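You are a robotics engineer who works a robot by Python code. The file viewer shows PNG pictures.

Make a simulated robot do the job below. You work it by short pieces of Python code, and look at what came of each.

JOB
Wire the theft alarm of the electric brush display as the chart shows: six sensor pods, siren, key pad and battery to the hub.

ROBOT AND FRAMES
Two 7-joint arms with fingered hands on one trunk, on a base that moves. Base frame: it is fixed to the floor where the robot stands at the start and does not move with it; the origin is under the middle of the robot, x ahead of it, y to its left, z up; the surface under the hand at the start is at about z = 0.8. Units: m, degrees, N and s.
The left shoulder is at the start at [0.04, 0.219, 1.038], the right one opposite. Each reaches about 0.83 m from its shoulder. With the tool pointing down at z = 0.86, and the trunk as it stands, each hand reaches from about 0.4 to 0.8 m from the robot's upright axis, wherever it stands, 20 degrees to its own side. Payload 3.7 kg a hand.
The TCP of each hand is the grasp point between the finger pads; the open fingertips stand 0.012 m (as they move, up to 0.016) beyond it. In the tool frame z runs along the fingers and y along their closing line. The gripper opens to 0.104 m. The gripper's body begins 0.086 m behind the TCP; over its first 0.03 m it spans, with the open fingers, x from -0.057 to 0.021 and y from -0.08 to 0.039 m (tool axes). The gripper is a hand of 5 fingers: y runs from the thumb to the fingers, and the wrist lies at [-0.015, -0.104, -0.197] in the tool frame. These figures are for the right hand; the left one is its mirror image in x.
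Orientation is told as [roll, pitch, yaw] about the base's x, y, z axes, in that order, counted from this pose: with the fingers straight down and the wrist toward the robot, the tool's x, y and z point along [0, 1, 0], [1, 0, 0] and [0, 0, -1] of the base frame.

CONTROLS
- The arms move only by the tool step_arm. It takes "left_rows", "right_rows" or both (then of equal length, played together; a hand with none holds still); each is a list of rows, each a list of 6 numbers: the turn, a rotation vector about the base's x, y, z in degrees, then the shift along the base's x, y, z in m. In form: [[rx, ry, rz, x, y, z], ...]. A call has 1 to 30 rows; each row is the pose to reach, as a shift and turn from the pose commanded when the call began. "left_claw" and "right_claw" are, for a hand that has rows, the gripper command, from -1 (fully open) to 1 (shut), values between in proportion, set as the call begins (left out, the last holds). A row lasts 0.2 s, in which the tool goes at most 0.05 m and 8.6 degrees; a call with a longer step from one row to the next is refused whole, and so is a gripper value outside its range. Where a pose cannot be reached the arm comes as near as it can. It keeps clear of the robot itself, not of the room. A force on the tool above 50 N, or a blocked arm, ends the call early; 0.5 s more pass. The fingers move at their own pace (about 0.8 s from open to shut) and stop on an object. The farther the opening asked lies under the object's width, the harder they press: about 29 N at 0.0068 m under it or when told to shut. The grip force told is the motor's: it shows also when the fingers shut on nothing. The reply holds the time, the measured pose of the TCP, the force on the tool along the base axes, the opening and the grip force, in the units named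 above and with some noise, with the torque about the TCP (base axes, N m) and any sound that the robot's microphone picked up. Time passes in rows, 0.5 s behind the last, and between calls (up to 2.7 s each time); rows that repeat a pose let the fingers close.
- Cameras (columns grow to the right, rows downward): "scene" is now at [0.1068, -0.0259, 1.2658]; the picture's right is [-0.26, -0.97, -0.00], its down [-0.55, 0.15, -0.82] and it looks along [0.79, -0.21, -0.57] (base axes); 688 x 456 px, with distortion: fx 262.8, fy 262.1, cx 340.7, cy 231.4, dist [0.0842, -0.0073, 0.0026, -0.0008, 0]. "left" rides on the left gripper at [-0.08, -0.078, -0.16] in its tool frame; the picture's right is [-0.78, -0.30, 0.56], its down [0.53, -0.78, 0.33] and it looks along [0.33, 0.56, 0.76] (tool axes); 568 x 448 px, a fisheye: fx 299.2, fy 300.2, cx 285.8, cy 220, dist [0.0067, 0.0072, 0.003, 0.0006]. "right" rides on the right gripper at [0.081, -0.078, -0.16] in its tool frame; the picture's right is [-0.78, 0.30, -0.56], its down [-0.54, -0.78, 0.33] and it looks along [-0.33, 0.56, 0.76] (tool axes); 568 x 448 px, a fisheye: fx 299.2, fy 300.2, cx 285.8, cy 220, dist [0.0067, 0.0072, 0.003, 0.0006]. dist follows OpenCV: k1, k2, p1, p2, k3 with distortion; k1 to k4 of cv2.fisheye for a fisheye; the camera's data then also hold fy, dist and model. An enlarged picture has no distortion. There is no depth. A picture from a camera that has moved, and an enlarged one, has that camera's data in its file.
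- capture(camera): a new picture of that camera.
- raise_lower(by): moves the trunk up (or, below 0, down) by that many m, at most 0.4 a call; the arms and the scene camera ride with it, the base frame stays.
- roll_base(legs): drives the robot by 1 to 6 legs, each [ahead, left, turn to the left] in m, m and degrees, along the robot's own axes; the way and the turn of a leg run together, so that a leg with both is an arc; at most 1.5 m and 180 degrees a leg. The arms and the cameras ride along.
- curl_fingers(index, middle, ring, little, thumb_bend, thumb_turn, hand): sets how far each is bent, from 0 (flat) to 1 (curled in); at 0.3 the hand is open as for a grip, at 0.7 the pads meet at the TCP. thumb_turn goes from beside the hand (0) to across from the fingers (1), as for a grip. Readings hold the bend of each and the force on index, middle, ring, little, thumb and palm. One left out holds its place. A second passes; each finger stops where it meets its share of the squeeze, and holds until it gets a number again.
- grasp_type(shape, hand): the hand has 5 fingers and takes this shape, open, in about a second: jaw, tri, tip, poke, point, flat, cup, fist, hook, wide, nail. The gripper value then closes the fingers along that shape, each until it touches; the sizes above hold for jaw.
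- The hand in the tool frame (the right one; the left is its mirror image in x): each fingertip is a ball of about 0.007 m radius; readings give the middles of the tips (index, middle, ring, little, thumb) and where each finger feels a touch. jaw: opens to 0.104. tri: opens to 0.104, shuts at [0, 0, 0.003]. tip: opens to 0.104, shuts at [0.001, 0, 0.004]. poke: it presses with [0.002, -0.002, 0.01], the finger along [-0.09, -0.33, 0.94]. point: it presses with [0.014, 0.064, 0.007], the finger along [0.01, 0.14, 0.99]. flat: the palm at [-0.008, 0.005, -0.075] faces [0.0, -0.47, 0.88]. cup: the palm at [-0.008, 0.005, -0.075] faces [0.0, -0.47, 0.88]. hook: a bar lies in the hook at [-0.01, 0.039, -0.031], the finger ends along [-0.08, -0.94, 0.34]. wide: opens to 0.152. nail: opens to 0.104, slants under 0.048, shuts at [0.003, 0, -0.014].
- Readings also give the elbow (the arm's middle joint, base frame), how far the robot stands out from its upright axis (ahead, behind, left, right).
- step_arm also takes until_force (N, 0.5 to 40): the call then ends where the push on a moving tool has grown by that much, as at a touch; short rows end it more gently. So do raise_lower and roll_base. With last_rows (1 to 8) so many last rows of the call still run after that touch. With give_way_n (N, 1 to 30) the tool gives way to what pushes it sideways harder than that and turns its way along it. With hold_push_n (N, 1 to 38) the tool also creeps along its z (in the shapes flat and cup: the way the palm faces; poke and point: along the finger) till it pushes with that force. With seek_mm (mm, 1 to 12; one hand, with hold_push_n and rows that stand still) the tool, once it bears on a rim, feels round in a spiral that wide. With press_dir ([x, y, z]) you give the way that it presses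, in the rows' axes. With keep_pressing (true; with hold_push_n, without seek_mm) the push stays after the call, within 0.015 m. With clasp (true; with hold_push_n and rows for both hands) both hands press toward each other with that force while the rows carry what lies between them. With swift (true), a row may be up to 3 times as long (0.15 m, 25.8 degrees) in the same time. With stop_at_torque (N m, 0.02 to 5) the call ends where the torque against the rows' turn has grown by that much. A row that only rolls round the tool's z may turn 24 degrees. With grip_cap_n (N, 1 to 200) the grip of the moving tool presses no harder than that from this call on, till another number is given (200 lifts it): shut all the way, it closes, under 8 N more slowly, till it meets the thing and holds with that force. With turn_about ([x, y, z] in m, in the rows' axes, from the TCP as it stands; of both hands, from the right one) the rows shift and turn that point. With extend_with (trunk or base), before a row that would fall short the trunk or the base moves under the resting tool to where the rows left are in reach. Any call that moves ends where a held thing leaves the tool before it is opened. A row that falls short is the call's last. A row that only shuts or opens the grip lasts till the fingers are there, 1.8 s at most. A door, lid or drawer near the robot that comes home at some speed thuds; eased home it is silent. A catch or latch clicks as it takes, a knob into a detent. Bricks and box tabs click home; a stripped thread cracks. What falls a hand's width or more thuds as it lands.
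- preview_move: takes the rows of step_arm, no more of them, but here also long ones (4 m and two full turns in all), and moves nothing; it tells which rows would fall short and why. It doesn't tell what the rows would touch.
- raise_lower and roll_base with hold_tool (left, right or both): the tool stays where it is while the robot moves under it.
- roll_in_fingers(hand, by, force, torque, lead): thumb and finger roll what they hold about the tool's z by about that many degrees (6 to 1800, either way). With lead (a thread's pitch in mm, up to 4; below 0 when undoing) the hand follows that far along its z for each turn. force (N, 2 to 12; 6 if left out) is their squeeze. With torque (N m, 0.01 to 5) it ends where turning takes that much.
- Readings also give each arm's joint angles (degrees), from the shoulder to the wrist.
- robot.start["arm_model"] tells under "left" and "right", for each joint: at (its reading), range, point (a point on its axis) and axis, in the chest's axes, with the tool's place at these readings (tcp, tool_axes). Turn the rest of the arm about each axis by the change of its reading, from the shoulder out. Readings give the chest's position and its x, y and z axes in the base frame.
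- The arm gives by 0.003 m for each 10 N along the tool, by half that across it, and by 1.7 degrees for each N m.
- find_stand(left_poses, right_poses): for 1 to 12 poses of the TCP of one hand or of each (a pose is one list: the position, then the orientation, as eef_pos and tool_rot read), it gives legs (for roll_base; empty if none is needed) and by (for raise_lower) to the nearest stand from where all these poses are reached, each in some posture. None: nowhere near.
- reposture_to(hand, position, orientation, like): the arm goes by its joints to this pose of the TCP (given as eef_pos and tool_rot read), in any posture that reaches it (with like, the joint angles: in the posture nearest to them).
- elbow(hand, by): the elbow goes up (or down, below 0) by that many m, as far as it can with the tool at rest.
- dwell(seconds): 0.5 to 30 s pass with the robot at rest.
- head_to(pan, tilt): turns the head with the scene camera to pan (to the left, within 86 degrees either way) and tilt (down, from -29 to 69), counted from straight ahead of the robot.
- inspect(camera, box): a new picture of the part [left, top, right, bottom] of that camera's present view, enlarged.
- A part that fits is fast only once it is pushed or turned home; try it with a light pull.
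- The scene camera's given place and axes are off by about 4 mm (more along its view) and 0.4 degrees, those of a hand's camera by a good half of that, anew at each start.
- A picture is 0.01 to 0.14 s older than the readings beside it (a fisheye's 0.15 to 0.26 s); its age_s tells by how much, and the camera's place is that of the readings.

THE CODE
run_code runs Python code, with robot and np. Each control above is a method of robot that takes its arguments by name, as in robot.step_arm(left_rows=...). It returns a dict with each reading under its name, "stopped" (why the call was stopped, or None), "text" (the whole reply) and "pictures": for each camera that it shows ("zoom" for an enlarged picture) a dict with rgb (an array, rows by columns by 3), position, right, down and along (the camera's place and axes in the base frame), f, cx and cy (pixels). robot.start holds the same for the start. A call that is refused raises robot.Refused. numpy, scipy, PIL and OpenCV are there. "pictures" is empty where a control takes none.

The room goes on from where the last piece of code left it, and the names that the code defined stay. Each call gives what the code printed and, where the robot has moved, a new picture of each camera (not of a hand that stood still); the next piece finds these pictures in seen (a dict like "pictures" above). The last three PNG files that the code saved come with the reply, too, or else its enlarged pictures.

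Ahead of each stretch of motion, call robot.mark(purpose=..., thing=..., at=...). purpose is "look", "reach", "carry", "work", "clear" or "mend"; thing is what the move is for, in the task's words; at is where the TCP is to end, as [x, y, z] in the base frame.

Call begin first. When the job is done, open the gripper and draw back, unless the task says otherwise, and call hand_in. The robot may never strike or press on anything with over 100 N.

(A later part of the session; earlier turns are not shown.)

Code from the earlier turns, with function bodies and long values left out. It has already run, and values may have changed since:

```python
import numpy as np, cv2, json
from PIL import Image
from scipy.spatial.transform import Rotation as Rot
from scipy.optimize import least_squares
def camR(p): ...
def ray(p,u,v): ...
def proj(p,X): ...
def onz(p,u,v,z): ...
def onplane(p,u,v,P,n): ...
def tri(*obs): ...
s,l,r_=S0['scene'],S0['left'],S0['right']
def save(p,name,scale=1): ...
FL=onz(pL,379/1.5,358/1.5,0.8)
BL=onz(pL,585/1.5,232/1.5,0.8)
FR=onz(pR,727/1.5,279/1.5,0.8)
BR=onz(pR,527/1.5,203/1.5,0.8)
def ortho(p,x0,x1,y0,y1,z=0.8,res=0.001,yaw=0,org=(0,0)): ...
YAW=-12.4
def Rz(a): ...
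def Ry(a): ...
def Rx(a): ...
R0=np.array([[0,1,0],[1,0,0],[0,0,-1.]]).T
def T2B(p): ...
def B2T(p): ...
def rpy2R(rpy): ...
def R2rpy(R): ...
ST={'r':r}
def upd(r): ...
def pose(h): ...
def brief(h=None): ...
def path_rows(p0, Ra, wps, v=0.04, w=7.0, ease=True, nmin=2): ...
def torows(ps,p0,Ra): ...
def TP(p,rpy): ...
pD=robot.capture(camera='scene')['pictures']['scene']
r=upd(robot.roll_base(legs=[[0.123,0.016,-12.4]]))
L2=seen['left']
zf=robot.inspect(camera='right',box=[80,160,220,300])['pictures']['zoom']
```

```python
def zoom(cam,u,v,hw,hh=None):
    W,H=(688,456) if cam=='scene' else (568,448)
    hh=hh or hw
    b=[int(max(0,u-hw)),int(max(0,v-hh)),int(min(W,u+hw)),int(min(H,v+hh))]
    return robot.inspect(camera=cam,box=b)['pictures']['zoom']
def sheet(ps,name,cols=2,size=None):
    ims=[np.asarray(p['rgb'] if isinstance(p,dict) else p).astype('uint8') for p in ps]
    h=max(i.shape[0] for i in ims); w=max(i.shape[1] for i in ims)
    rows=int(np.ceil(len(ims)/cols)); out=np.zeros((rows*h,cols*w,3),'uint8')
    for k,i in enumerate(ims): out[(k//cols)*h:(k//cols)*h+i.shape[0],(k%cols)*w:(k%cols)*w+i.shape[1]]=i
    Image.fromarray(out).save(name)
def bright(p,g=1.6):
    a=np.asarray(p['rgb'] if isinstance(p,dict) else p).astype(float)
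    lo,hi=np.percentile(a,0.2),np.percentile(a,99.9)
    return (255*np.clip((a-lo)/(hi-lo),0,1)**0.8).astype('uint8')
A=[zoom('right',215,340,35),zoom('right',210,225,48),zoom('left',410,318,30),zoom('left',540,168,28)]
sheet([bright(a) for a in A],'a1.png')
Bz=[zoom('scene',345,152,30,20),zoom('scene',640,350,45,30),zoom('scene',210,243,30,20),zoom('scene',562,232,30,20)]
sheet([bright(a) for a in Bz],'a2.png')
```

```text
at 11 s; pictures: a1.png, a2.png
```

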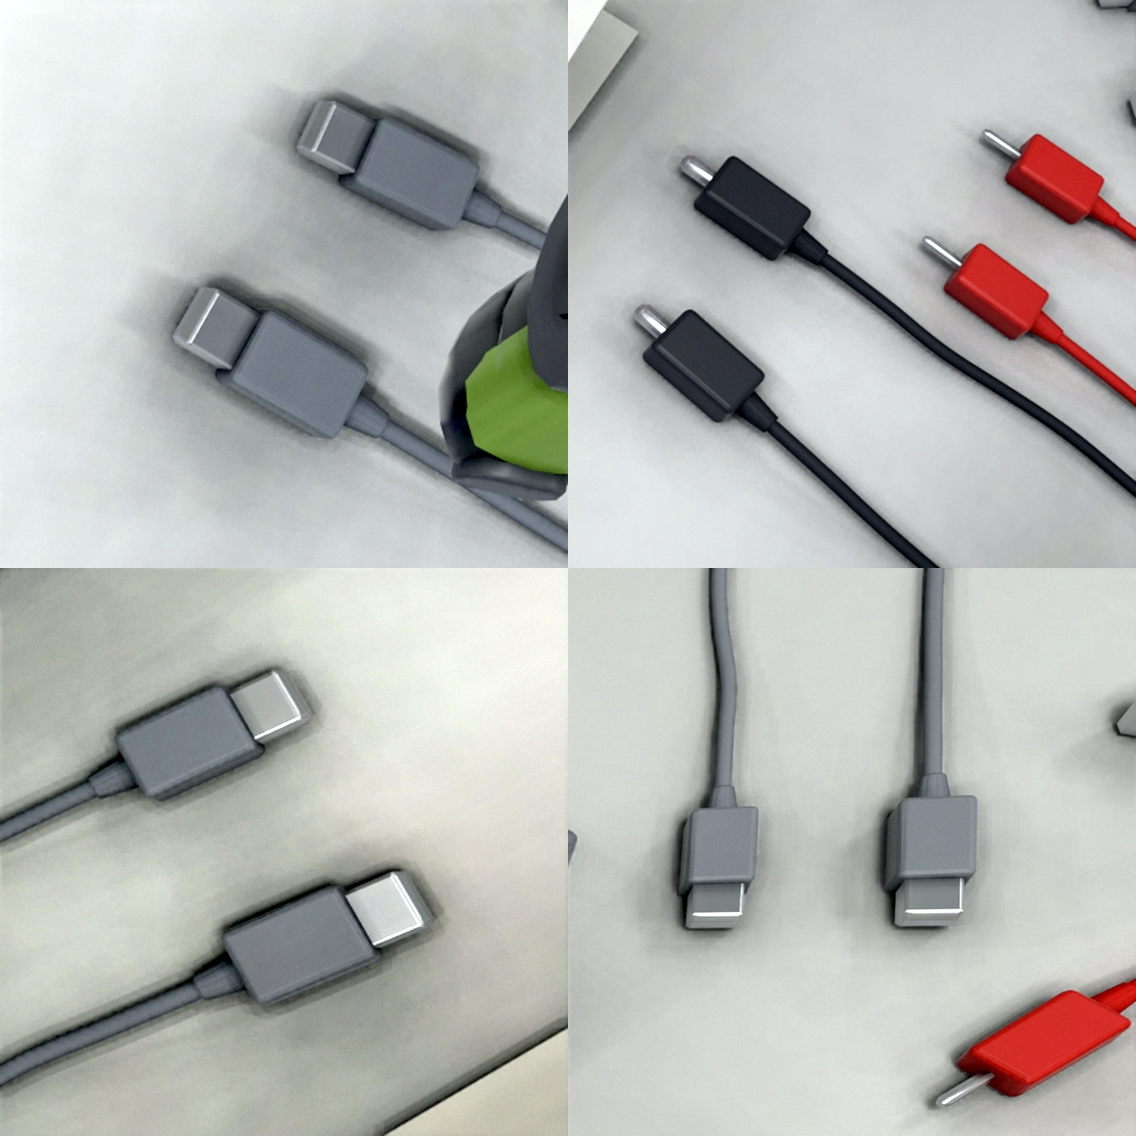

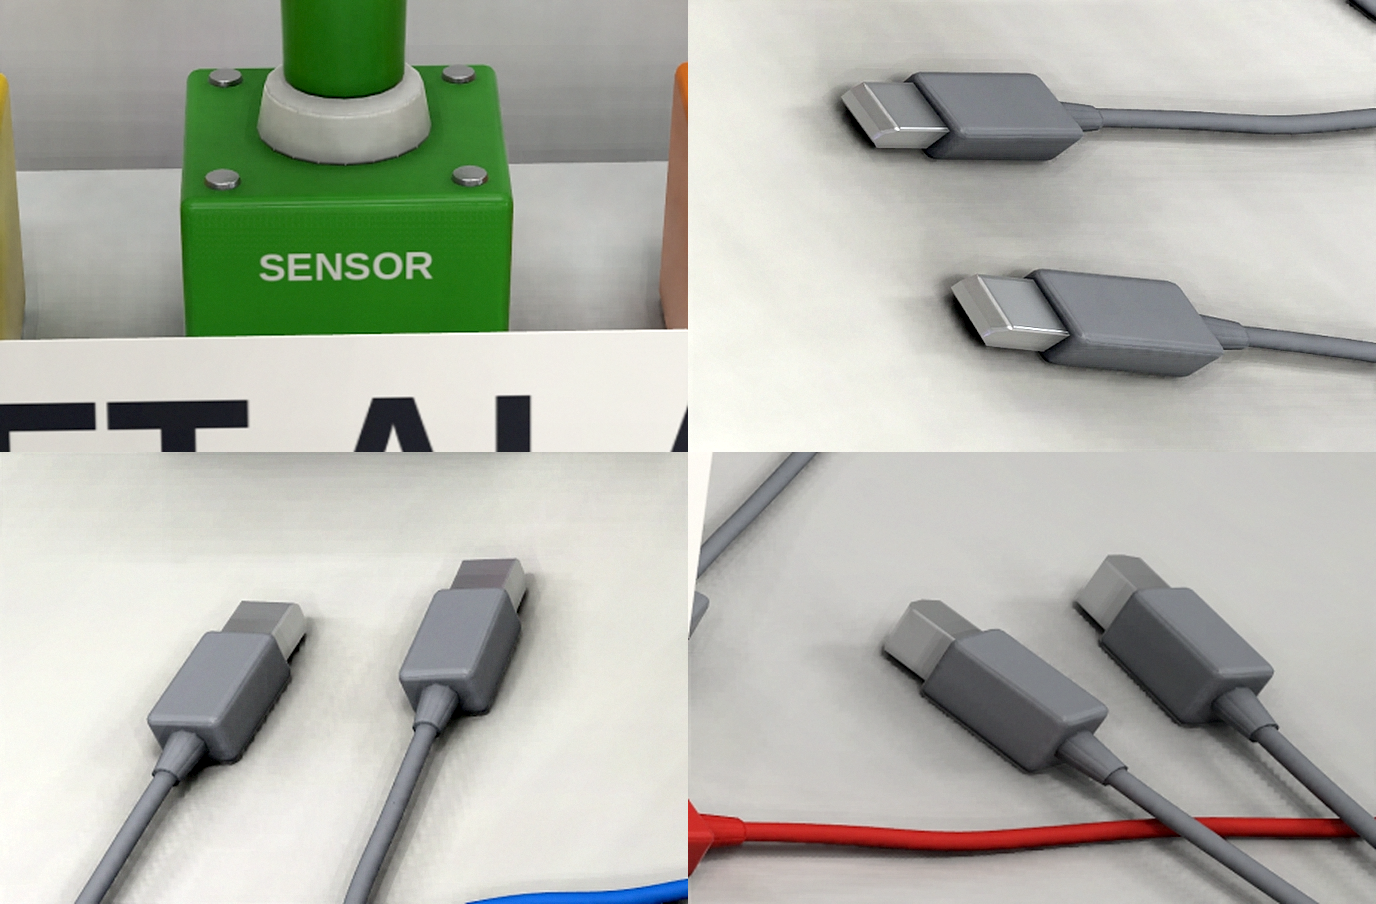

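```python
def T(p,u,v,z): return B2T(onz(p,u,v,z))
def show(nm,p,pts,z):
    P=np.array([T(p,u,v,z) for u,v in pts]); d=np.linalg.norm(P-np.roll(P,-1,0),axis=1)
    print(nm,'mid',P.mean(0),'sides mm',(d*1000).round(1))
show('sixth body top',A[2],[(224,361),(338,314),(373,386),(259,433)],0.812)
show('sixth shell top',A[2],[(346,322),(399,301),(425,358),(373,381)],0.81)
show('RF body top',A[0],[(268,307),(370,370),(337,430),(233,368)],0.812)
show('RF shell top',A[0],[(212,287),(263,315),(236,366),(185,336)],0.81)
show('black top',A[1],[(120,308),(198,372),(168,411),(90,346)],0.812)
show('red top',A[1],[(410,243),(480,290),(458,327),(388,279)],0.812)
# heights from the head camera
def hgt(p,ub,vb,ut,vt):
    B=onz(p,ub,vb,0.8); o,d=ray(p,ut,vt); t=((B-o)[:2]@d[:2])/(d[:2]@d[:2]); return (o+d*t)[2]-0.8
print('RF h',hgt(Bz[1],500,378,535,347))
print('LB h',hgt(Bz[2],228,313,220,277))
print('RM h',hgt(Bz[3],345,322,378,277),hgt(Bz[3],500,273,540,225))
show('LB top',Bz[2],[(205,178),(274,182),(220,277),(147,268)],0.812)
show('RM top',Bz[3],[(262,192),(310,176),(420,258),(378,277)],0.815)
show('RF top',Bz[1],[(338,270),(490,281),(535,347),(380,337)],0.812)
C=[zoom('left',255,405,25),zoom('right',300,218,28),zoom('right',263,181,28),zoom('left',372,212,25)]
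sheet([bright(a) for a in C],'a1.png')
```

```text
sixth body top mid [ 0.6742 -0.0298  0.812 ] sides mm [26.4 15.  26.  15.2]
sixth shell top mid [ 0.6712 -0.0489  0.81  ] sides mm [11.8 11.7 11.7 12.2]
RF body top mid [ 0.4258 -0.4362  0.812 ] sides mm [27.2 13.  27.  13.1]
RF shell top mid [ 0.4276 -0.4171  0.81  ] sides mm [12.9 10.7 12.9 10.3]
black top mid [ 0.56   -0.3187  0.812 ] sides mm [26.6 13.9 26.3 13.5]
red top mid [ 0.6262 -0.3805  0.812 ] sides mm [26.  15.  25.7 14.5]
RF h 0.01215146748295537
LB h 0.009681115857939626
RM h 0.013027125278898488 0.014212276759116849
LB top mid [0.6801 0.3588 0.812 ] sides mm [15.3 28.3 16.4 27. ]
RM top mid [ 0.7101 -0.498   0.815 ] sides mm [14.3 27.2 13.6 28.1]
RF top mid [ 0.4192 -0.4495  0.812 ] sides mm [30.9 14.1 30.9 14.4]
at 11 s; pictures: a1.png
```

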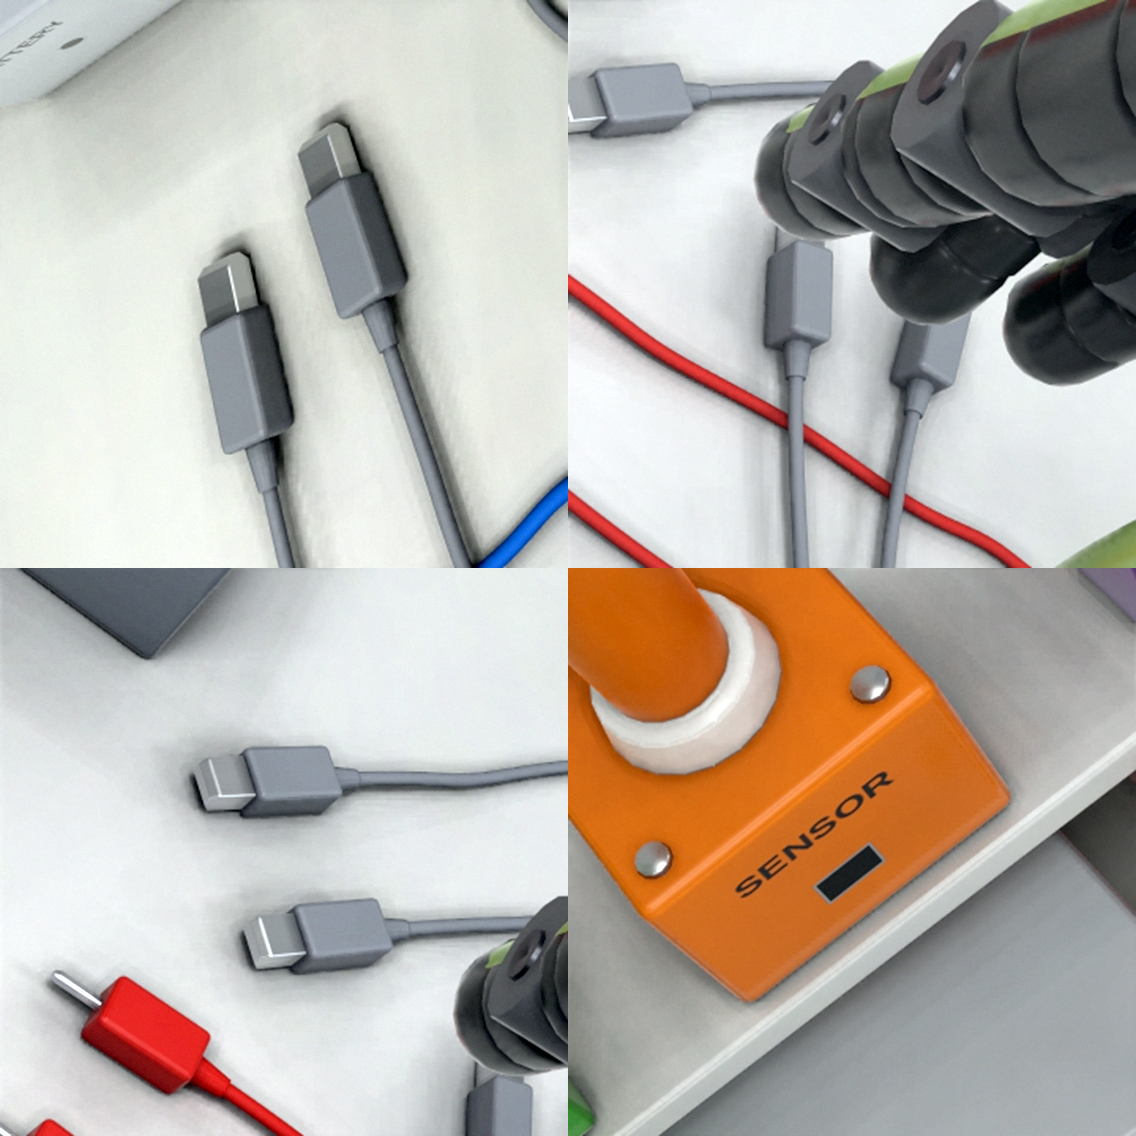

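```python
zt1=zoom('scene',535,160,20,14); zt2=zoom('scene',250,166,20,14); zt3=zoom('right',226,84,20); zt4=zoom('scene',513,342,20,14)
sheet([zt1,zt2,zt3,zt4],'a1.png')
AM=robot.start['arm_model']
def fk(h,q,r=None,pts=False):
    m=AM[h]; R=np.eye(3); t=np.zeros(3); P=[]
    for a0,a,pt,ax in zip(m['at'],q,m['point'],m['axis']):
        ax=np.array(ax); ax=ax/np.linalg.norm(ax); pt=np.array(pt)
        P.append(R@pt+t)
        Ri=Rot.from_rotvec(ax*np.radians(a-a0)).as_matrix()
        t=R@(pt-Ri@pt)+t; R=R@Ri
    p=R@np.array(m['tcp'])+t; Rt=R@np.array(m['tool_axes']).T
    r=r or ST['r']; C=np.array(r['chest axes']).T; c=np.array(r['chest position'])
    if pts: return C@p+c,C@Rt,[C@x+c for x in P]
    return C@p+c,C@Rt
for h in ('left','right'):
    p,R=fk(h,ST['r'][h+'_joint angles']); print(p-pose(h)[0],Rot.from_matrix(R@pose(h)[1].T).as_rotvec(degrees=True))
print(B2T(FR),B2T(BR),B2T(FL),B2T(BL))
```

```text
[-0.0007  0.002   0.0014] [-0.2318  0.0866  0.0042]
[-0.001   0.003   0.0024] [-0.1063 -0.142  -0.0382]
[ 0.3318 -0.9296  0.8   ] [ 0.9631 -0.9346  0.8   ] [0.3313 0.5662 0.8   ] [1.0059 0.5729 0.8   ]
at 11 s; pictures: a1.png
```

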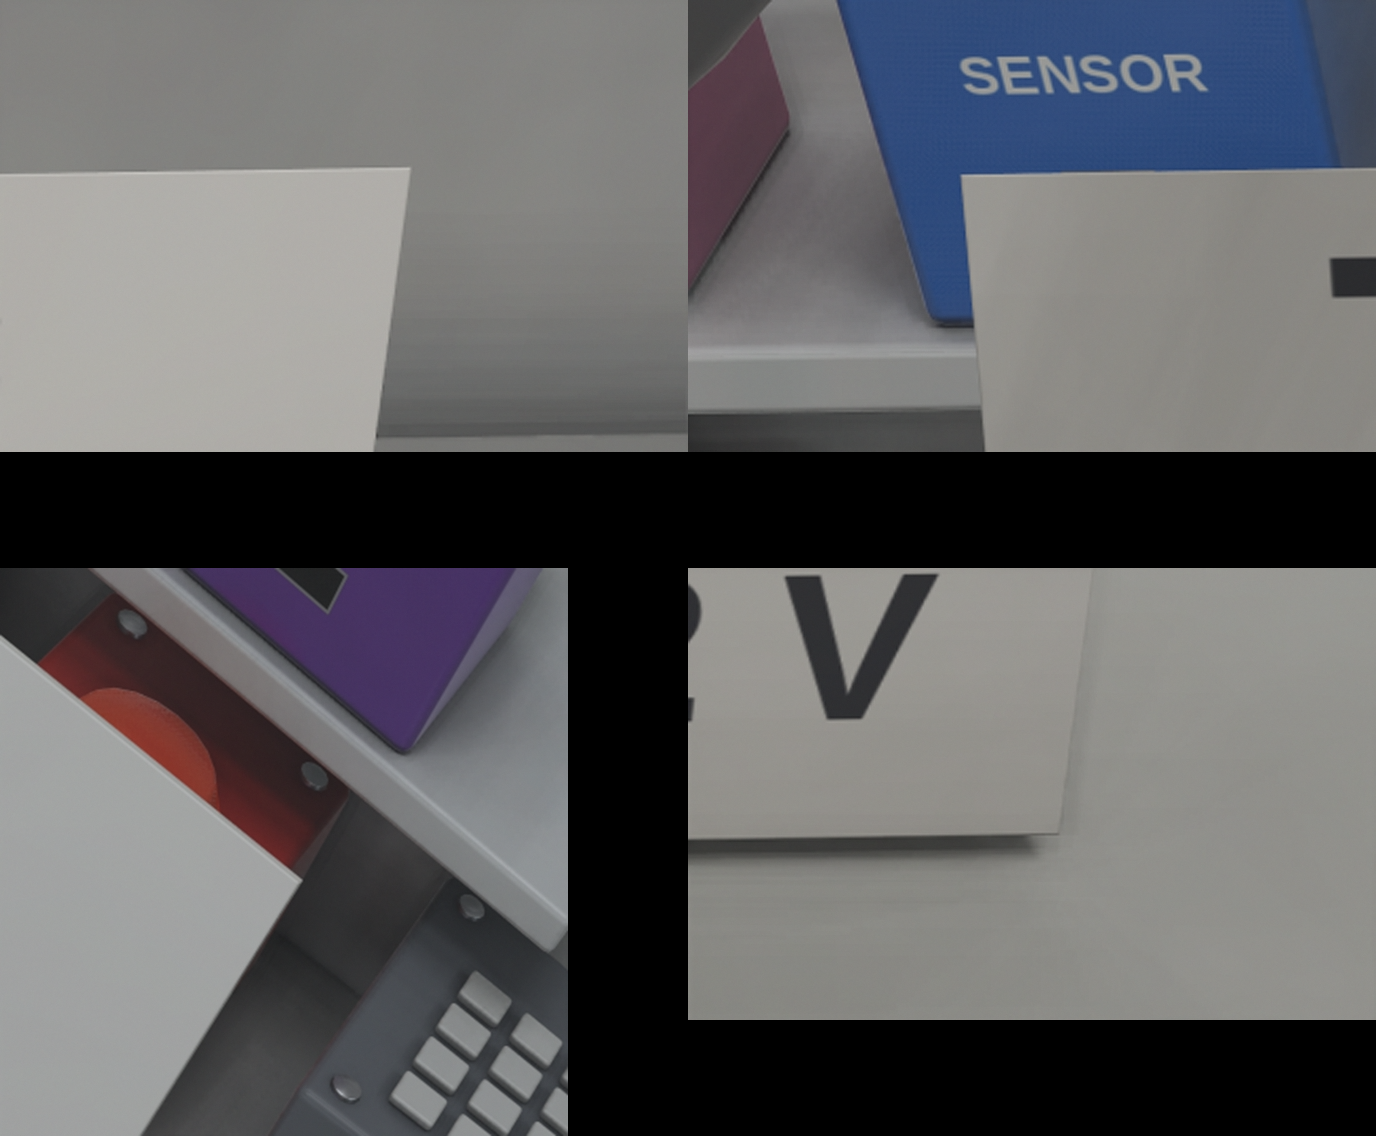

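```python
def triT(*o):
    X,e=tri(*o); return B2T(X),e
cTR,e1=triT((zt1,410,168),(zt3,302,312)); cBR,e2=triT((zt4,371,265),(zf,158,466)); print(cTR,e1,cBR,e2)
lean=np.degrees(np.arctan2(cTR[0]-cBR[0],cTR[2]-cBR[2])); print(lean)
print('TL',T(zt2,274,175,cTR[2]),'TR',T(zt1,410,168,cTR[2]))
def preview(h,wps,**k):
    p0,Ra=pose(h); rows=torows([(np.array(a),b) for a,b in wps],p0,Ra)
    t=robot.preview_move(**{h+'_rows':rows})['text']; print(t.split('\n')[0])
dn=np.array([-np.sin(np.radians(lean)),0,-np.cos(np.radians(lean))])
top=np.array([cTR[0]+0.002,-0.05,cTR[2]])
g=top+dn*0.04; pre=top-dn*0.04
preview('right',[TP([0.5,-0.3,1.15],[0,10,0]),TP(pre,[0,lean,0]),TP(g,[0,lean,0]),TP(g+[0,0,0.05],[0,lean,0])])
preview('left',[TP([0.6,0.2,1.17],[0,0,0]),TP([0.5,0.36,1.10],[0,0,0])])
def ik(h,p,R,q0,w=1e-3):
    m=AM[h]; lo=np.array([a for a,b in m['range']])+2; hi=np.array([b for a,b in m['range']])-2
    q0=np.clip(np.array(q0,float),lo+1e-3,hi-1e-3)
    def f(q):
        pp,RR=fk(h,q)
        return np.r_[(pp-p)*1000,Rot.from_matrix(RR@R.T).as_rotvec(degrees=True)*3,(q-q0)*w*10]
    s_=least_squares(f,q0,bounds=(lo,hi))
    return s_.x,np.linalg.norm(s_.fun[:6])
print(ik('right',*TP(g,[0,lean,0]),ST['r']['right_joint angles']))
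```

```text
[ 0.5879 -0.2576  1.0721] [0.0004 0.0004] [ 0.4425 -0.2596  0.8118] [0.0044 0.0044]
29.197812906110993
TL [0.5784 0.1603 1.0721] TR [ 0.5888 -0.2579  1.0721]
right hand would fall short: row 2, 3, 4 (row 2: joint 2 at its end (1 is at the shoulder); short by 0.095 m and 6.0 degrees; another posture of the arm reaches the last pose; with extend_with the robot looks for a place from which the rows are in reach)
every row is in reach
(array([-60.9823, 145.    ,  89.9882,  94.4127, 108.0097, -91.0966,  62.4834]), np.float64(36.341906036797425))
at 11 s; pictures: scene
```

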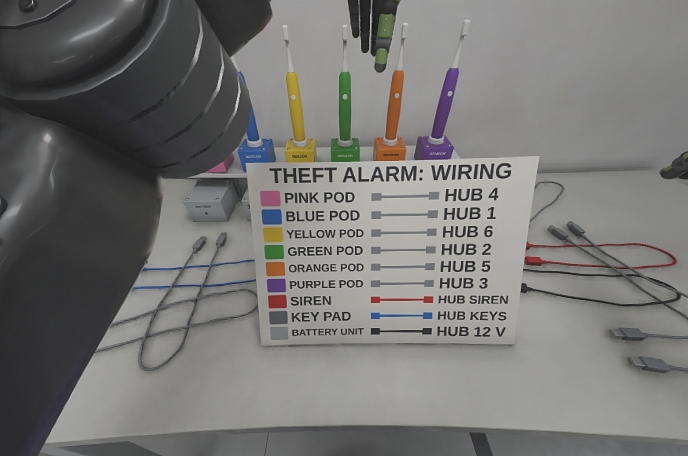

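```python
def fake(bx,by,dz,hd=0):
    C=Rz(YAW+hd); c=T2B([bx,by,1.0375+dz])
    return {'chest axes':C.T.tolist(),'chest position':c.tolist()}
def ikr(h,p,R,q0,rr,w=0.01,mid=0.0):
    m=AM[h]; lo=np.array([a for a,b in m['range']])+1; hi=np.array([b for a,b in m['range']])-1
    q0=np.clip(np.array(q0,float),lo+1e-3,hi-1e-3); c=(lo+hi)/2; hw=(hi-lo)/2
    def f(q):
        pp,RR=fk(h,q,rr)
        return np.r_[(pp-p)*1000,Rot.from_matrix(RR@R.T).as_rotvec(degrees=True)*3,(q-q0)*w,mid*((q-c)/hw)**3]
    s_=least_squares(f,q0,bounds=(lo,hi),max_nfev=60)
    q=s_.x
    return q,np.linalg.norm(s_.fun[:6]),np.min(np.minimum(q-lo,hi-q))
def PR(phi,tau,h='right',cfg='A'):
    # tool rotation (base frame) for a plug pointing along table heading phi, fingers leaning forward by tau
    y=-90 if (h=='right')==(cfg=='A') else 90
    return Rz(YAW+phi)@Ry(-tau)@Rz(y)@R0
rng=np.random.default_rng(0)
def sols(h,p,R,rr,n=6):
    out=[]
    seeds=[[30,30,0,80,0,0,0],[30,30,0,80,90,-60,0],[30,30,0,80,-90,60,0],[30,40,-30,80,90,-60,90],[30,40,-30,80,90,-60,-90],[30,30,0,80,-90,60,90],[30,30,0,80,-90,60,-90]]
    for s0 in seeds:
        q,e,mg=ikr(h,p,R,s0,rr,w=0.002,mid=1.0)
        if e<2 and not any(np.abs(q-o[0]).max()<25 for o in out): out.append((q,mg))
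    return out
for dz in (0.0,0.15):
    rr=fake(0.123,0.028,dz)
    print('dz',dz)
    for nm,p,R in [('chart',)+TP(g,[0,27,0]),
               ('hub A',T2B([0.76,0.0,0.83]),PR(0,30)),('hub B',T2B([0.76,0.0,0.83]),PR(0,40,cfg='B')),
               ('pod A',T2B([0.82,-0.1,0.93]),PR(0,30)),('pod B',T2B([0.82,-0.1,0.93]),PR(0,40,cfg='B')),
               ('pick88 A',T2B([0.56,-0.32,0.81]),PR(88,30)),('pick88 B',T2B([0.56,-0.32,0.81]),PR(88,40,cfg='B')),
               ('pick140 A',T2B([0.72,-0.4,0.81]),PR(140,30))]:
        print(' ',nm,[(q.round(0).tolist(),round(mg),B2T(fk('right',q,rr,True)[2][3]).round(2).tolist()) for q,mg in sols('right',p,R,rr)])
```

```text
dz 0.0
  chart [([123.0, 25.0, -97.0, 85.0, 111.0, -95.0, 59.0], 19, [0.41, -0.31, 1.2]), ([125.0, 25.0, -99.0, 85.0, -68.0, 94.0, -121.0], 20, [0.41, -0.3, 1.21])]
  hub A [([67.0, -13.0, -51.0, 50.0, -4.0, -111.0, 133.0], 3, [0.45, -0.1, 0.93]), ([95.0, -9.0, -112.0, 50.0, -114.0, 96.0, -21.0], 13, [0.47, -0.12, 1.06]), ([85.0, -7.0, -90.0, 50.0, 43.0, -105.0, 153.0], 9, [0.47, -0.13, 1.01]), ([60.0, -22.0, -27.0, 50.0, 145.0, 107.0, -59.0], 0, [0.42, -0.06, 0.91])]
  hub B [([65.0, 24.0, -59.0, 80.0, 66.0, -52.0, -57.0], 46, [0.44, -0.3, 0.92]), ([63.0, 22.0, -54.0, 80.0, -117.0, 56.0, 121.0], 44, [0.43, -0.29, 0.91])]
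  pod A [([78.0, -7.0, -38.0, 43.0, -9.0, -106.0, 117.0], 8, [0.47, -0.14, 0.99]), ([103.0, 0.0, -109.0, 43.0, -113.0, 92.0, -39.0], 22, [0.47, -0.17, 1.1]), ([96.0, 1.0, -92.0, 43.0, 49.0, -99.0, 137.0], 15, [0.48, -0.18, 1.07])]
  pod B [([80.0, 27.0, -56.0, 61.0, 87.0, -61.0, -78.0], 49, [0.45, -0.32, 1.0]), ([78.0, 26.0, -53.0, 61.0, -96.0, 63.0, 102.0], 48, [0.45, -0.31, 0.99])]
  pick88 A [([-6.0, 67.0, 12.0, 111.0, 84.0, -58.0, 24.0], 32, [0.17, -0.48, 0.92]), ([-24.0, 123.0, -15.0, 111.0, 30.0, 13.0, 112.0], 23, [0.25, -0.46, 1.18]), ([-11.0, 75.0, 10.0, 111.0, -90.0, 49.0, -155.0], 16, [0.17, -0.5, 0.96])]
  pick88 B [([92.0, 51.0, -111.0, 54.0, -41.0, 114.0, -8.0], 0, [0.38, -0.42, 1.04]), ([94.0, 51.0, -116.0, 54.0, 142.0, -113.0, 171.0], 0, [0.38, -0.42, 1.05])]
  pick140 A []
dz 0.15
  chart [([102.0, 30.0, -93.0, 98.0, 92.0, -88.0, 68.0], 26, [0.44, -0.33, 1.25]), ([107.0, 29.0, -100.0, 98.0, -84.0, 83.0, -112.0], 31, [0.44, -0.33, 1.27])]
  hub A [([61.0, -17.0, -64.0, 30.0, 2.0, -91.0, 147.0], 5, [0.43, -0.08, 1.05]), ([74.0, -16.0, -110.0, 30.0, -130.0, 85.0, -22.0], 6, [0.45, -0.08, 1.1]), ([55.0, -22.0, -34.0, 30.0, 150.0, 88.0, -42.0], 0, [0.41, -0.06, 1.03])]
  hub B [([51.0, 19.0, -59.0, 68.0, 64.0, -38.0, -71.0], 41, [0.41, -0.28, 1.01]), ([48.0, 17.0, -53.0, 68.0, -119.0, 42.0, 106.0], 39, [0.4, -0.27, 0.99])]
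  pod A [([64.0, -8.0, -38.0, 40.0, -15.0, -94.0, 125.0], 14, [0.45, -0.13, 1.07]), ([87.0, -1.0, -109.0, 40.0, -123.0, 84.0, -31.0], 21, [0.48, -0.16, 1.16]), ([71.0, -2.0, -63.0, 40.0, 11.0, -94.0, 135.0], 20, [0.46, -0.16, 1.09]), ([60.0, -17.0, -9.0, 40.0, 135.0, 88.0, -64.0], 5, [0.43, -0.09, 1.05])]
  pod B [([65.0, 26.0, -58.0, 59.0, 86.0, -48.0, -88.0], 48, [0.43, -0.31, 1.08]), ([62.0, 24.0, -50.0, 59.0, -99.0, 52.0, 92.0], 46, [0.43, -0.3, 1.06])]
  pick88 A [([-7.0, 52.0, 1.0, 98.0, 77.0, -49.0, 7.0], 45, [0.16, -0.44, 0.99]), ([91.0, 77.0, -134.0, 98.0, -13.0, 6.0, 135.0], 12, [0.25, -0.49, 1.18]), ([5.0, 16.0, 31.0, 98.0, -129.0, 85.0, 169.0], 2, [0.21, -0.29, 0.89]), ([2.0, 71.0, -25.0, 98.0, -89.0, 28.0, -169.0], 2, [0.18, -0.49, 1.08])]
  pick88 B [([70.0, 39.0, -103.0, 31.0, -49.0, 109.0, -24.0], 5, [0.4, -0.38, 1.1]), ([67.0, 40.0, -93.0, 31.0, 124.0, -111.0, 158.0], 3, [0.4, -0.38, 1.09])]
  pick140 A []
at 11 s; pictures: none, as the robot has not moved
```

```python
sheet([bright(zoom('scene',190,295,60,40)),bright(zoom('scene',628,272,60,40)),bright(zoom('right',298,345,45)),bright(zoom('left',270,425,30,22))],'a1.png')
```

```text
at 11 s; pictures: a1.png
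```

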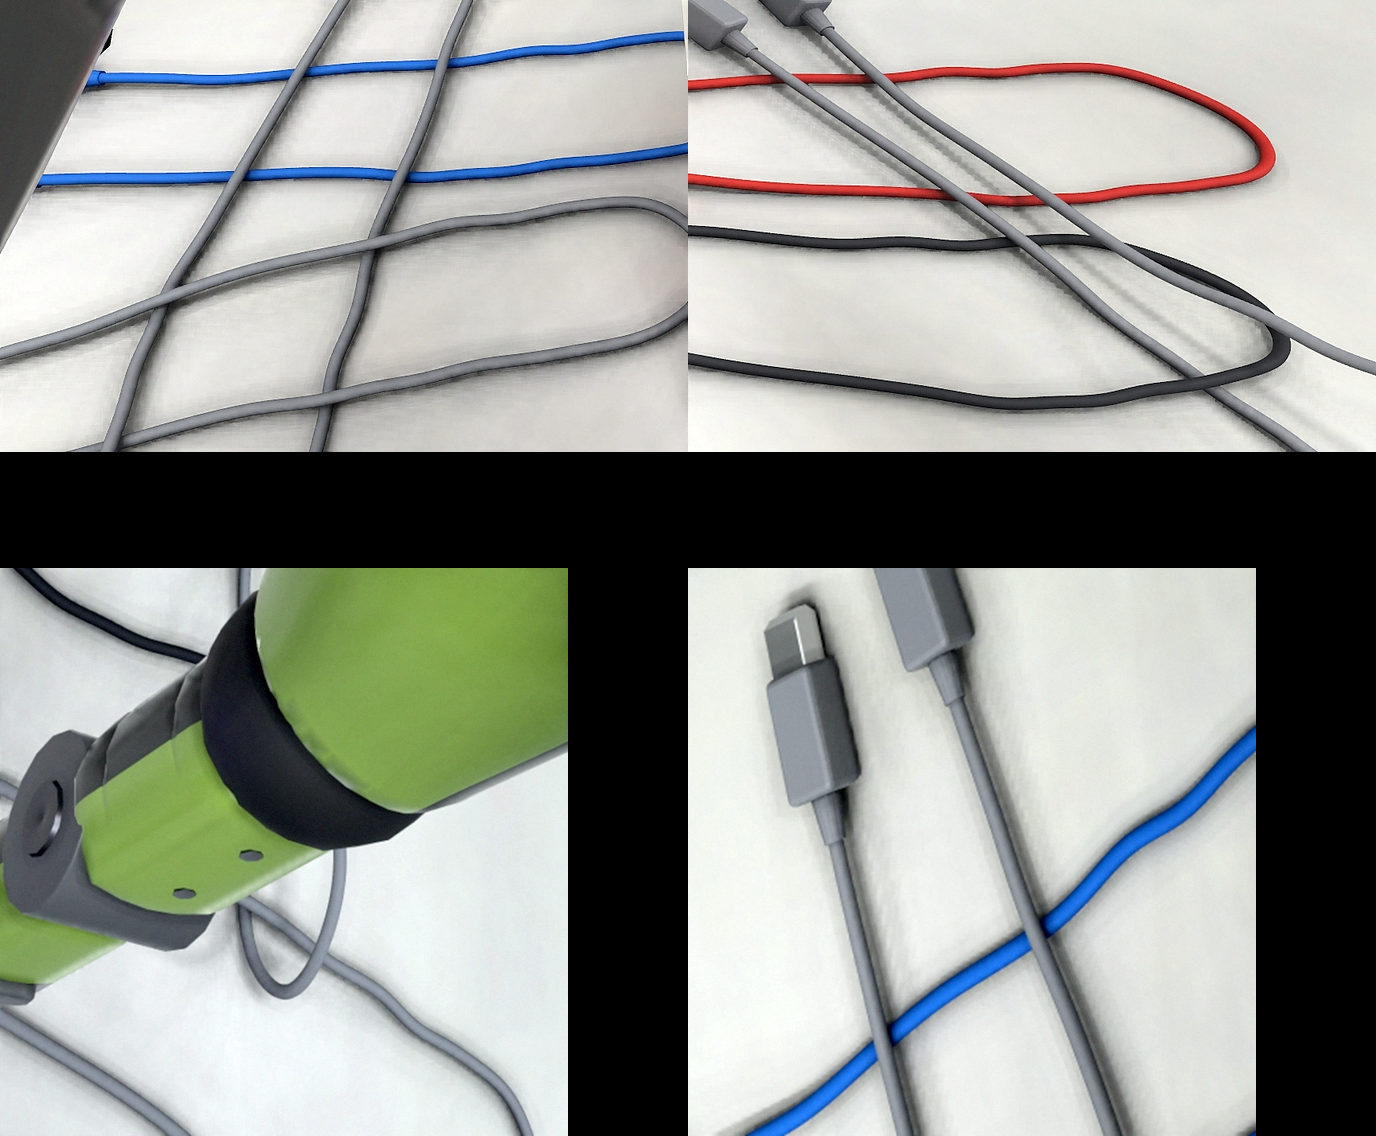

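```python
lean=28.0
dn=np.array([-np.sin(np.radians(lean)),0,-np.cos(np.radians(lean))])
top=np.array([0.585,-0.05,1.072]); g=top+dn*0.04; pre=top-dn*0.07
rr=fake(0.123,0.028,0.08)
q0=np.array(ST['r']['right_joint angles'])
qg,e,mg=ikr('right',*TP(pre,[0,lean,0]),[110,30,-93,90,100,-90,65],rr,w=0.01,mid=1.0); print(qg,e,mg)
for a in np.linspace(0,1,9):
    p,R,P=fk('right',q0+(qg-q0)*a,rr,True); print(B2T(p).round(3),R2rpy(Rz(-YAW)@R).round(0),B2T(P[3]).round(2))
for Yb in (-0.4,-0.5):
  for yw in (-90,90):
    r2_=fake(0.123,Yb,0.08)
    pp=[0.63,-0.76-0.122 if yw<0 else -0.82,g[2]+0.05]
    print(Yb,yw,ikr('right',T2B(pp),Rz(YAW+yw)@rpy2R([0,lean,0]),qg,r2_,w=0.01,mid=1))
```

```text
[120.8766  18.7405 -95.9118  67.6958 108.8593 -98.8752  49.3922] 0.007013512167744512 15.124750912676049
[ 0.465 -0.353  1.161] [-0. -0. -0.] [ 0.15 -0.5   1.2 ]
[ 0.483 -0.361  1.132] [15.  3. -3.] [ 0.17 -0.51  1.15]
[ 0.512 -0.341  1.105] [28.  8. -0.] [ 0.21 -0.5   1.1 ]
[ 0.545 -0.296  1.089] [36. 13.  6.] [ 0.26 -0.49  1.08]
[ 0.574 -0.235  1.084] [40. 18. 13.] [ 0.32 -0.46  1.08]
[ 0.592 -0.17   1.088] [38. 24. 18.] [ 0.38 -0.42  1.11]
[ 0.602 -0.112  1.097] [30. 29. 18.] [ 0.41 -0.38  1.16]
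[ 0.609 -0.071  1.11 ] [17. 31. 12.] [ 0.43 -0.33  1.21]
[ 0.618 -0.05   1.134] [ 0. 28.  0.] [ 0.43 -0.27  1.27]
-0.4 -90 (array([ 122.4488,   54.1035, -109.1342,   55.5509,   91.8004, -106.5705,   87.2471]), np.float64(0.005198064817668892), np.float64(7.429520699924609))
-0.4 90 (array([ 116.1636,   47.992 ,  -99.5101,   56.1037,  108.3547, -106.5605,  -79.1178]), np.float64(0.01118548237789216), np.float64(7.439545539185829))
-0.5 -90 (array([ 125.1546,   51.4692, -111.0243,   71.5653,   99.2182, -106.1704,  105.9804]), np.float64(0.005759352520522673), np.float64(7.829555131897067))
-0.5 90 (array([ 115.1881,   43.4496,  -96.609 ,   67.6659,  111.462 , -102.8484,  -62.735 ]), np.float64(0.00826303285870714), np.float64(11.151591506437029))
at 11 s; pictures: none, as the robot has not moved
```

```python
rr=fake(0.123,0.028,0.14)
pre=top-dn*0.09
qg,e,mg=ikr('right',*TP(pre,[0,lean-4,0]),[110,30,-93,90,100,-90,65],rr,w=0.01,mid=1.0); print(qg,e,mg)
for a in np.linspace(0,1,9):
    p,R,P=fk('right',q0+(qg-q0)*a,rr,True); print(B2T(p).round(3),R2rpy(Rz(-YAW)@R).round(0),B2T(P[3]).round(2))
for Yb in (-0.45,-0.52):
  for yw in (-90,):
    r2_=fake(0.123,Yb,0.14)
    pp=[0.64,-0.76-0.122,g[2]+0.05]
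    print(Yb,yw,ikr('right',T2B(pp),Rz(YAW+yw)@rpy2R([0,lean,0]),qg,r2_,w=0.01,mid=1))
```

```text
[116.9466  21.9955 -95.6184  75.9524 102.7106 -92.7346  53.6642] 0.004637747443244979 21.265351943927
[ 0.465 -0.353  1.221] [-0. -0. -0.] [ 0.15 -0.5   1.26]
[ 0.484 -0.359  1.19 ] [14.  3. -3.] [ 0.17 -0.51  1.21]
[ 0.514 -0.338  1.161] [26.  7. -1.] [ 0.21 -0.5   1.17]
[ 0.547 -0.294  1.141] [34. 12.  3.] [ 0.26 -0.49  1.14]
[ 0.575 -0.233  1.132] [37. 17.  9.] [ 0.31 -0.47  1.14]
[ 0.595 -0.168  1.131] [35. 22. 14.] [ 0.37 -0.43  1.16]
[ 0.606 -0.11   1.133] [28. 26. 14.] [ 0.41 -0.39  1.2 ]
[ 0.615 -0.069  1.138] [15. 27. 10.] [ 0.43 -0.34  1.26]
[ 0.627 -0.05   1.151] [ 0. 24.  0.] [ 0.43 -0.29  1.31]
-0.45 -90 (array([ 115.5186,   56.1545, -106.57  ,   68.5064,   92.3619, -101.2787,   99.6354]), np.float64(0.004762861633187547), np.float64(12.721306179687204))
-0.52 -90 (array([ 116.9332,   52.6118, -107.971 ,   77.0618,   96.4764, -100.6807,  111.5348]), np.float64(0.005272061504512905), np.float64(13.319288818357165))
at 11 s; pictures: none, as the robot has not moved
```

```python
def go(h,wps,claw=None,v=0.04,w=7.0,check=True,hold=0,**kw):
    p0,Ra=pose(h)
    ps=path_rows(p0,Ra,wps,v=v,w=w)+[wps[-1]]*hold
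    assert len(ps)<=30,len(ps)
    rows=torows(ps,p0,Ra)
    if check:
        t=robot.preview_move(**{h+'_rows':rows})['text']
        if 'every row is in reach' not in t:
            print('PREVIEW:',t.split('\n')[0]); raise RuntimeError('not in reach')
    a={h+'_rows':rows}
    if claw is not None: a[h+'_claw']=float(claw)
    return upd(robot.step_arm(**a,**kw))
def mark(purpose,thing,p): robot.mark(purpose=purpose,thing=thing,at=[float(x) for x in p])
pre=top-dn*0.10
mark('reach','chart',T2B(pre))
upd(robot.raise_lower(by=0.16))
tl=(T2B([0.50,0.33,1.15]),PR(-90,20,'left'))
mark('clear','chart',tl[0])
go('left',[TP([0.62,0.18,1.27],[0,0,0]),tl],v=0.045); brief()
rr=ST['r']
tp=TP(pre,[0,lean-4,0])
qg,e,mg=ikr('right',*tp,[110,30,-93,90,100,-90,65],rr,w=0.01,mid=1.0); print(qg,e,mg)
mark('reach','chart',tp[0])
upd(robot.reposture_to(hand='right',position=[float(x) for x in tp[0]],orientation=[float(x) for x in R2rpy(tp[1])],like=[float(x) for x in qg])); brief()
```

```text
left T [0.4942 0.3284 1.1501] rpyT [-20.2  -0.4   0.1] F [-0.6 -0.5 -0.7] w 0.1036 g 0.1 ff [0.1, 0.0, 0.0, 0.0, 0.0, 0.1] 
   q [108.0, 91.8, -77.6, 127.3, 98.4, -73.6, 46.0] elbowT [0.175 0.567 1.206]
right T [ 0.4633 -0.3579  1.2385] rpyT [ 0.1 -0.1 -0.3] F [1.  0.6 0.1] w 0.1036 g 0.1 ff [0.0, 0.0, 0.0, 0.0, 0.1, 0.0] 
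   q [23.8, 103.0, 18.6, 115.9, 103.7, -89.0, 29.4] elbowT [ 0.145 -0.499  1.279]
stopped None t 16.6 []
[115.4286  21.8875 -95.6733  75.7777 101.5377 -91.7496  53.2983] 0.004465808026419752 22.250408907053696
left T [0.4945 0.3302 1.1501] rpyT [-20.2  -0.2   0.2] F [-0.4 -0.7  0.7] w 0.1036 g 0.0 ff [0.0, 0.0, 0.0, 0.0, 0.1, 0.0] 
   q [113.0, 91.8, -82.4, 127.5, 98.3, -73.9, 46.2] elbowT [0.175 0.567 1.206]
right T [ 0.631  -0.0497  1.1595] rpyT [-0.  24.2  0.3] F [0.2 0.8 0.1] w 0.1038 g 0.1 ff [0.0, 0.0, 0.0, 0.0, 0.0, 0.0] 
   q [113.2, 22.0, -91.5, 76.1, 98.8, -94.4, 53.8] elbowT [ 0.438 -0.293  1.319]
stopped None t 20.7 []
at 21 s; pictures: scene, right, left
```

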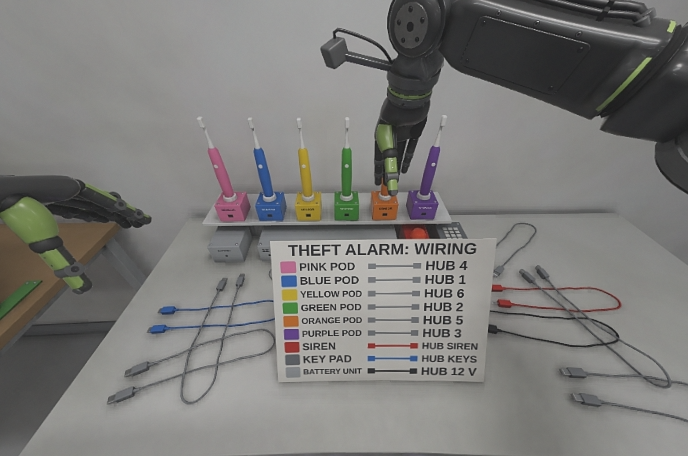

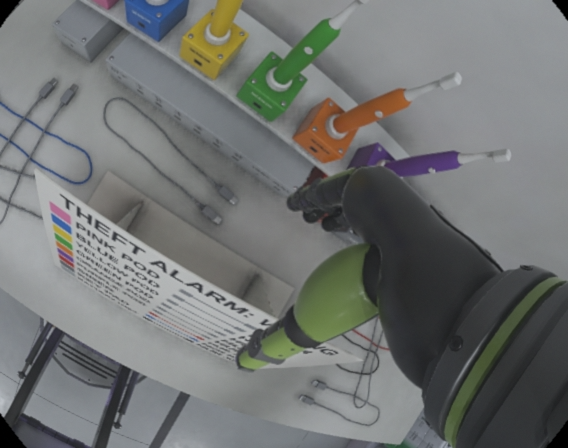

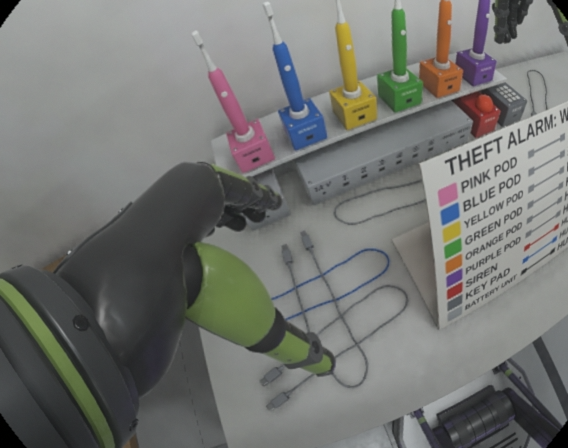

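```python
S3,R3,L3=seen['scene'],seen['right'],seen['left']
print('TL',triT((S3,271,240),(R3,34,167),(L3,419,163)))
print('TR',triT((S3,496,238),(R3,363,361)))
print('BL',triT((S3,277,382),(L3,440,329)))
zp=[zoom('scene',270,208,60,40),zoom('scene',385,208,60,40)]
zl=[zoom('left',305,130,75,60),zoom('left',425,95,75,60)]
sheet(zp+zl,'a1.png')
zq=zoom('left',440,250,90); save(zq,'a2.png')
```

```text
TL (array([0.5933, 0.1629, 1.0651]), array([0.0016, 0.0012, 0.0016]))
TR (array([ 0.5935, -0.2586,  1.0645]), array([0.005, 0.005]))
BL (array([0.4416, 0.1616, 0.7985]), array([0.0018, 0.0018]))
at 21 s; pictures: a1.png, a2.png
```

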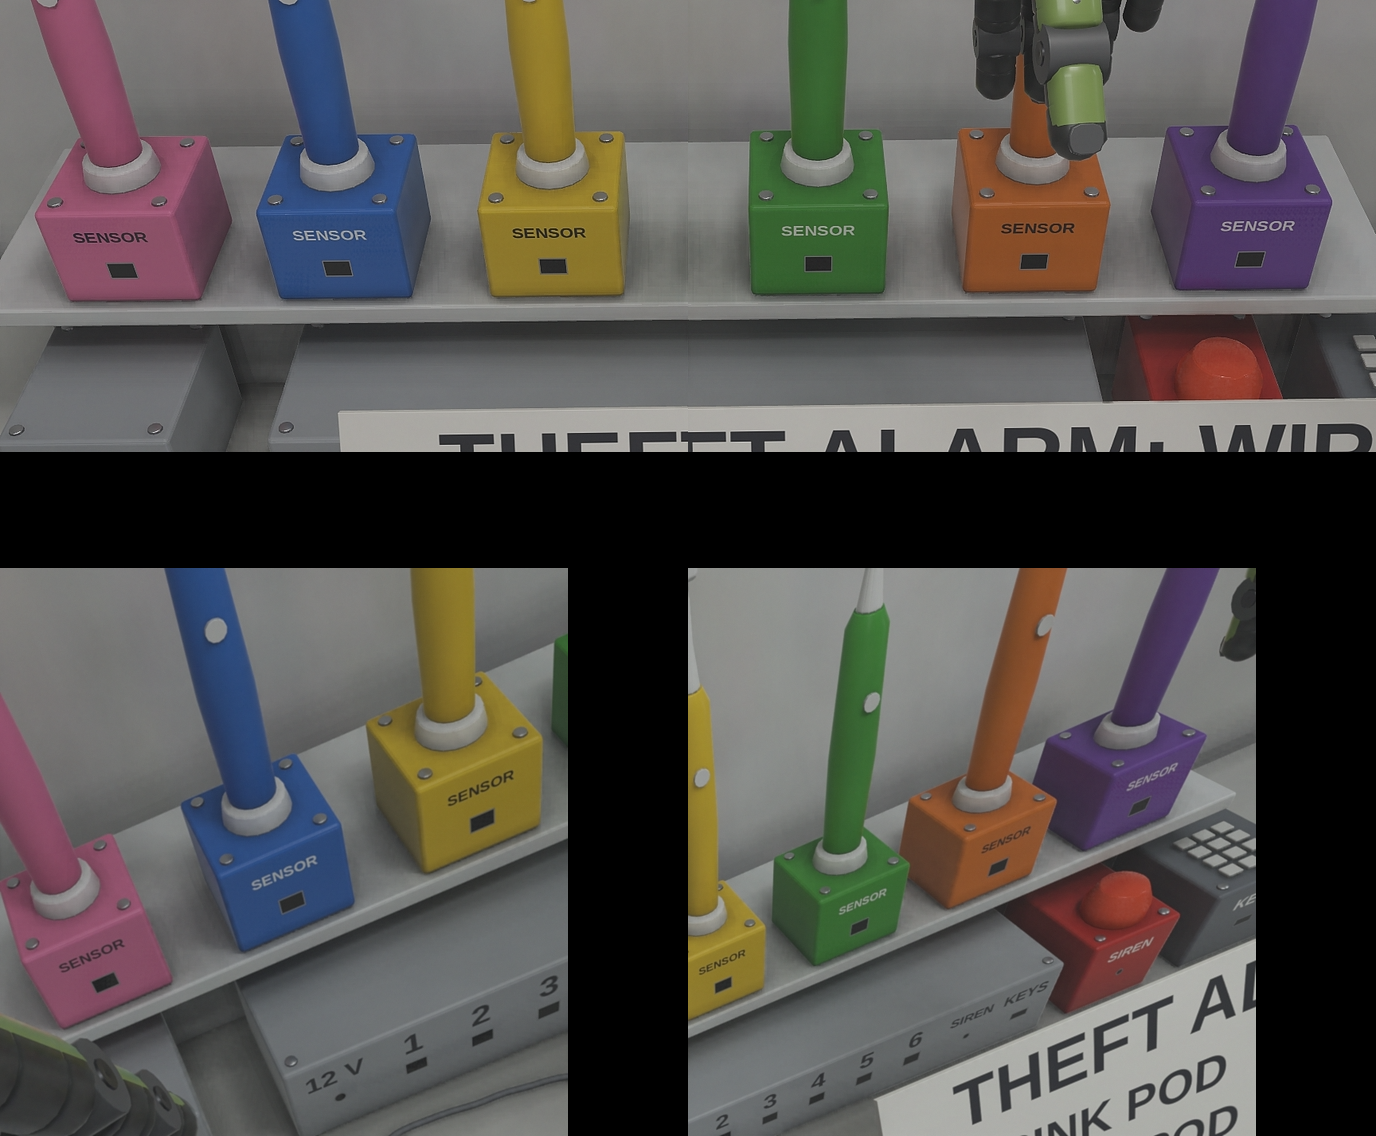

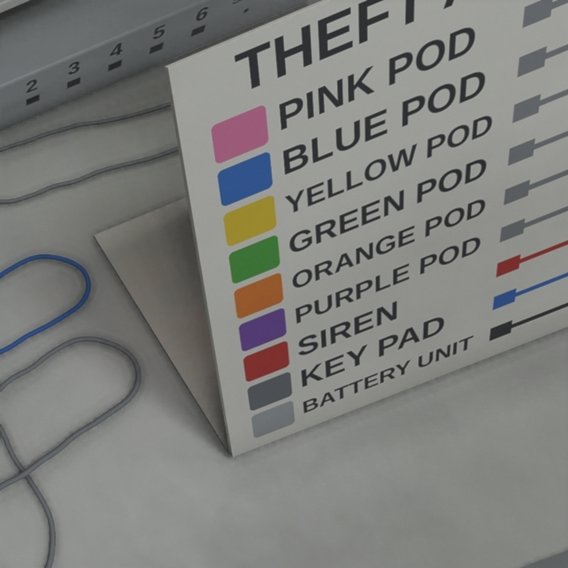

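```python
PODS={}
for nm,a,b in [('pink',(zp[0],122,271),(zl[0],105,414)),('blue',(zp[0],338,268),(zl[0],292,335)),('yellow',(zp[0],553,266),(zl[0],483,253)),
               ('green',(zp[1],130,264),(zl[1],171,358)),('orange',(zp[1],346,261),(zl[1],310,298)),('purple',(zp[1],562,259),(zl[1],451,238))]:
    PODS[nm],e=triT(a,b); print(nm,PODS[nm],e)
lean=30.0
dn=np.array([-np.sin(np.radians(lean)),0,-np.cos(np.radians(lean))])
top=np.array([0.594,-0.048,1.064]); g=top+dn*0.04
mark('reach','chart',T2B(g))
go('right',[TP(top-dn*0.03,[0,lean,0]),TP(g,[0,lean,0])],claw=0.1,v=0.03); brief('right')
r=upd(robot.step_arm(right_rows=[[0]*6]*2,right_claw=1.0)); brief('right'); print(r['text'])
```

```text
pink [0.8405 0.3487 0.9273] [0.002 0.002]
blue [0.8391 0.2352 0.9289] [0.001 0.001]
yellow [0.8374 0.1225 0.9308] [0.0006 0.0006]
green [0.8392 0.01   0.9302] [0.0004 0.0004]
orange [ 0.8404 -0.1033  0.9302] [0.0003 0.0003]
purple [ 0.8424 -0.2175  0.9287] [0.001 0.001]
right T [ 0.5741 -0.049   1.0295] rpyT [-0.1 29.7 -0.3] F [ 0.4 -0.   0.1] w 0.045 g 0.0 ff [0.0, 0.0, 0.1, 0.0, 0.1, 0.0] 
   q [103.1, 28.3, -97.4, 95.5, 94.5, -85.0, 66.6] elbowT [ 0.442 -0.323  1.262]
stopped None t 22.6 []
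right T [ 0.5741 -0.0492  1.0293] rpyT [ 0.1 29.6 -0. ] F [-0.  -0.9 -0.7] w 0.0006 g 28.9 ff [13.8, 6.6, 4.2, 1.1, 25.6, 0.0] 
   q [103.0, 28.4, -97.3, 95.6, 94.5, -84.8, 66.4] elbowT [ 0.442 -0.323  1.262]
stopped None t 25.3 []
time_s: 25.3
left_eef_pos: [0.554, 0.2161, 1.1502]
left_tool_rot: [-20.2, -0.2, -12.3]
left_force: [-0.3, -0.3, 0.4]
left_mean force: [-0.02, -0.16, -0.12]
left_moment: [0.01, 0.01, 0.0]
left_gripper_width: 0.1036
left_grip_force: 0.1
left_shape: jaw
left_bend: [0.3, 0.3, 0.3, 0.3, 0.3, 0.97]
left_finger forces: [0.0, 0.0, 0.0, 0.0, 0.0, 0.0]
left_fingertips: [[-0.0067, 0.0582, 0.0028], [0.0116, 0.0588, 0.0039], [0.028, 0.0597, 0.0002], [0.0421, 0.0565, -0.019], [-0.0004, -0.0588, 0.0013]]
left_joint angles: [113.0, 91.8, -82.5, 127.5, 98.3, -73.9, 46.1]
left_elbow: [0.2925, 0.5161, 1.2062]
right_eef_pos: [0.5502, -0.1713, 1.0293]
right_tool_rot: [0.1, 29.6, -12.4]
right_force: [-0.2, -0.9, -0.7]
right_mean force: [-0.16, -0.12, 0.21]
right_moment: [0.09, -0.05, 0.09]
right_gripper_width: 0.0006
right_grip_force: 28.9
right_shape: jaw
right_bend: [0.71, 0.71, 0.71, 0.72, 0.69, 1.0]
right_finger forces: [13.8, 6.6, 4.2, 1.1, 25.6, 0.0]
right_fingertips: [[0.0044, 0.005, 0.0033], [-0.0098, 0.0049, 0.0035], [-0.0285, 0.0043, 0.001], [-0.0419, 0.0043, -0.0132], [0.0018, -0.0069, 0.002]]
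right_touch: [[0.0045, 0.001, 0.0031], [-0.0089, 0.0003, 0.0032], [-0.0263, -0.001, 0.0004], [-0.0421, -0.0014, -0.014], [0.0008, -0.0025, 0.0021]]
right_joint angles: [103.0, 28.4, -97.3, 95.6, 94.5, -84.8, 66.4]
right_elbow: [0.3623, -0.4106, 1.2618]
right joints allow a turn about the tool's z of: [100.0, -130.0]
trunk travel left (down, up): [-0.435, 0.037]
robot x, y, heading: [0.1262, 0.0006, -12.6]
stands out: [0.533, 0.318, 0.604, 0.417]
chest position: [0.1281, 0.0032, 1.1977]
chest axes: [[0.9757, -0.2189, -0.0018], [0.2189, 0.9757, -0.0011], [0.002, 0.0007, 1.0]]
head pan, tilt: [0.0, 42.0]
at 25 s; pictures: scene, right
```

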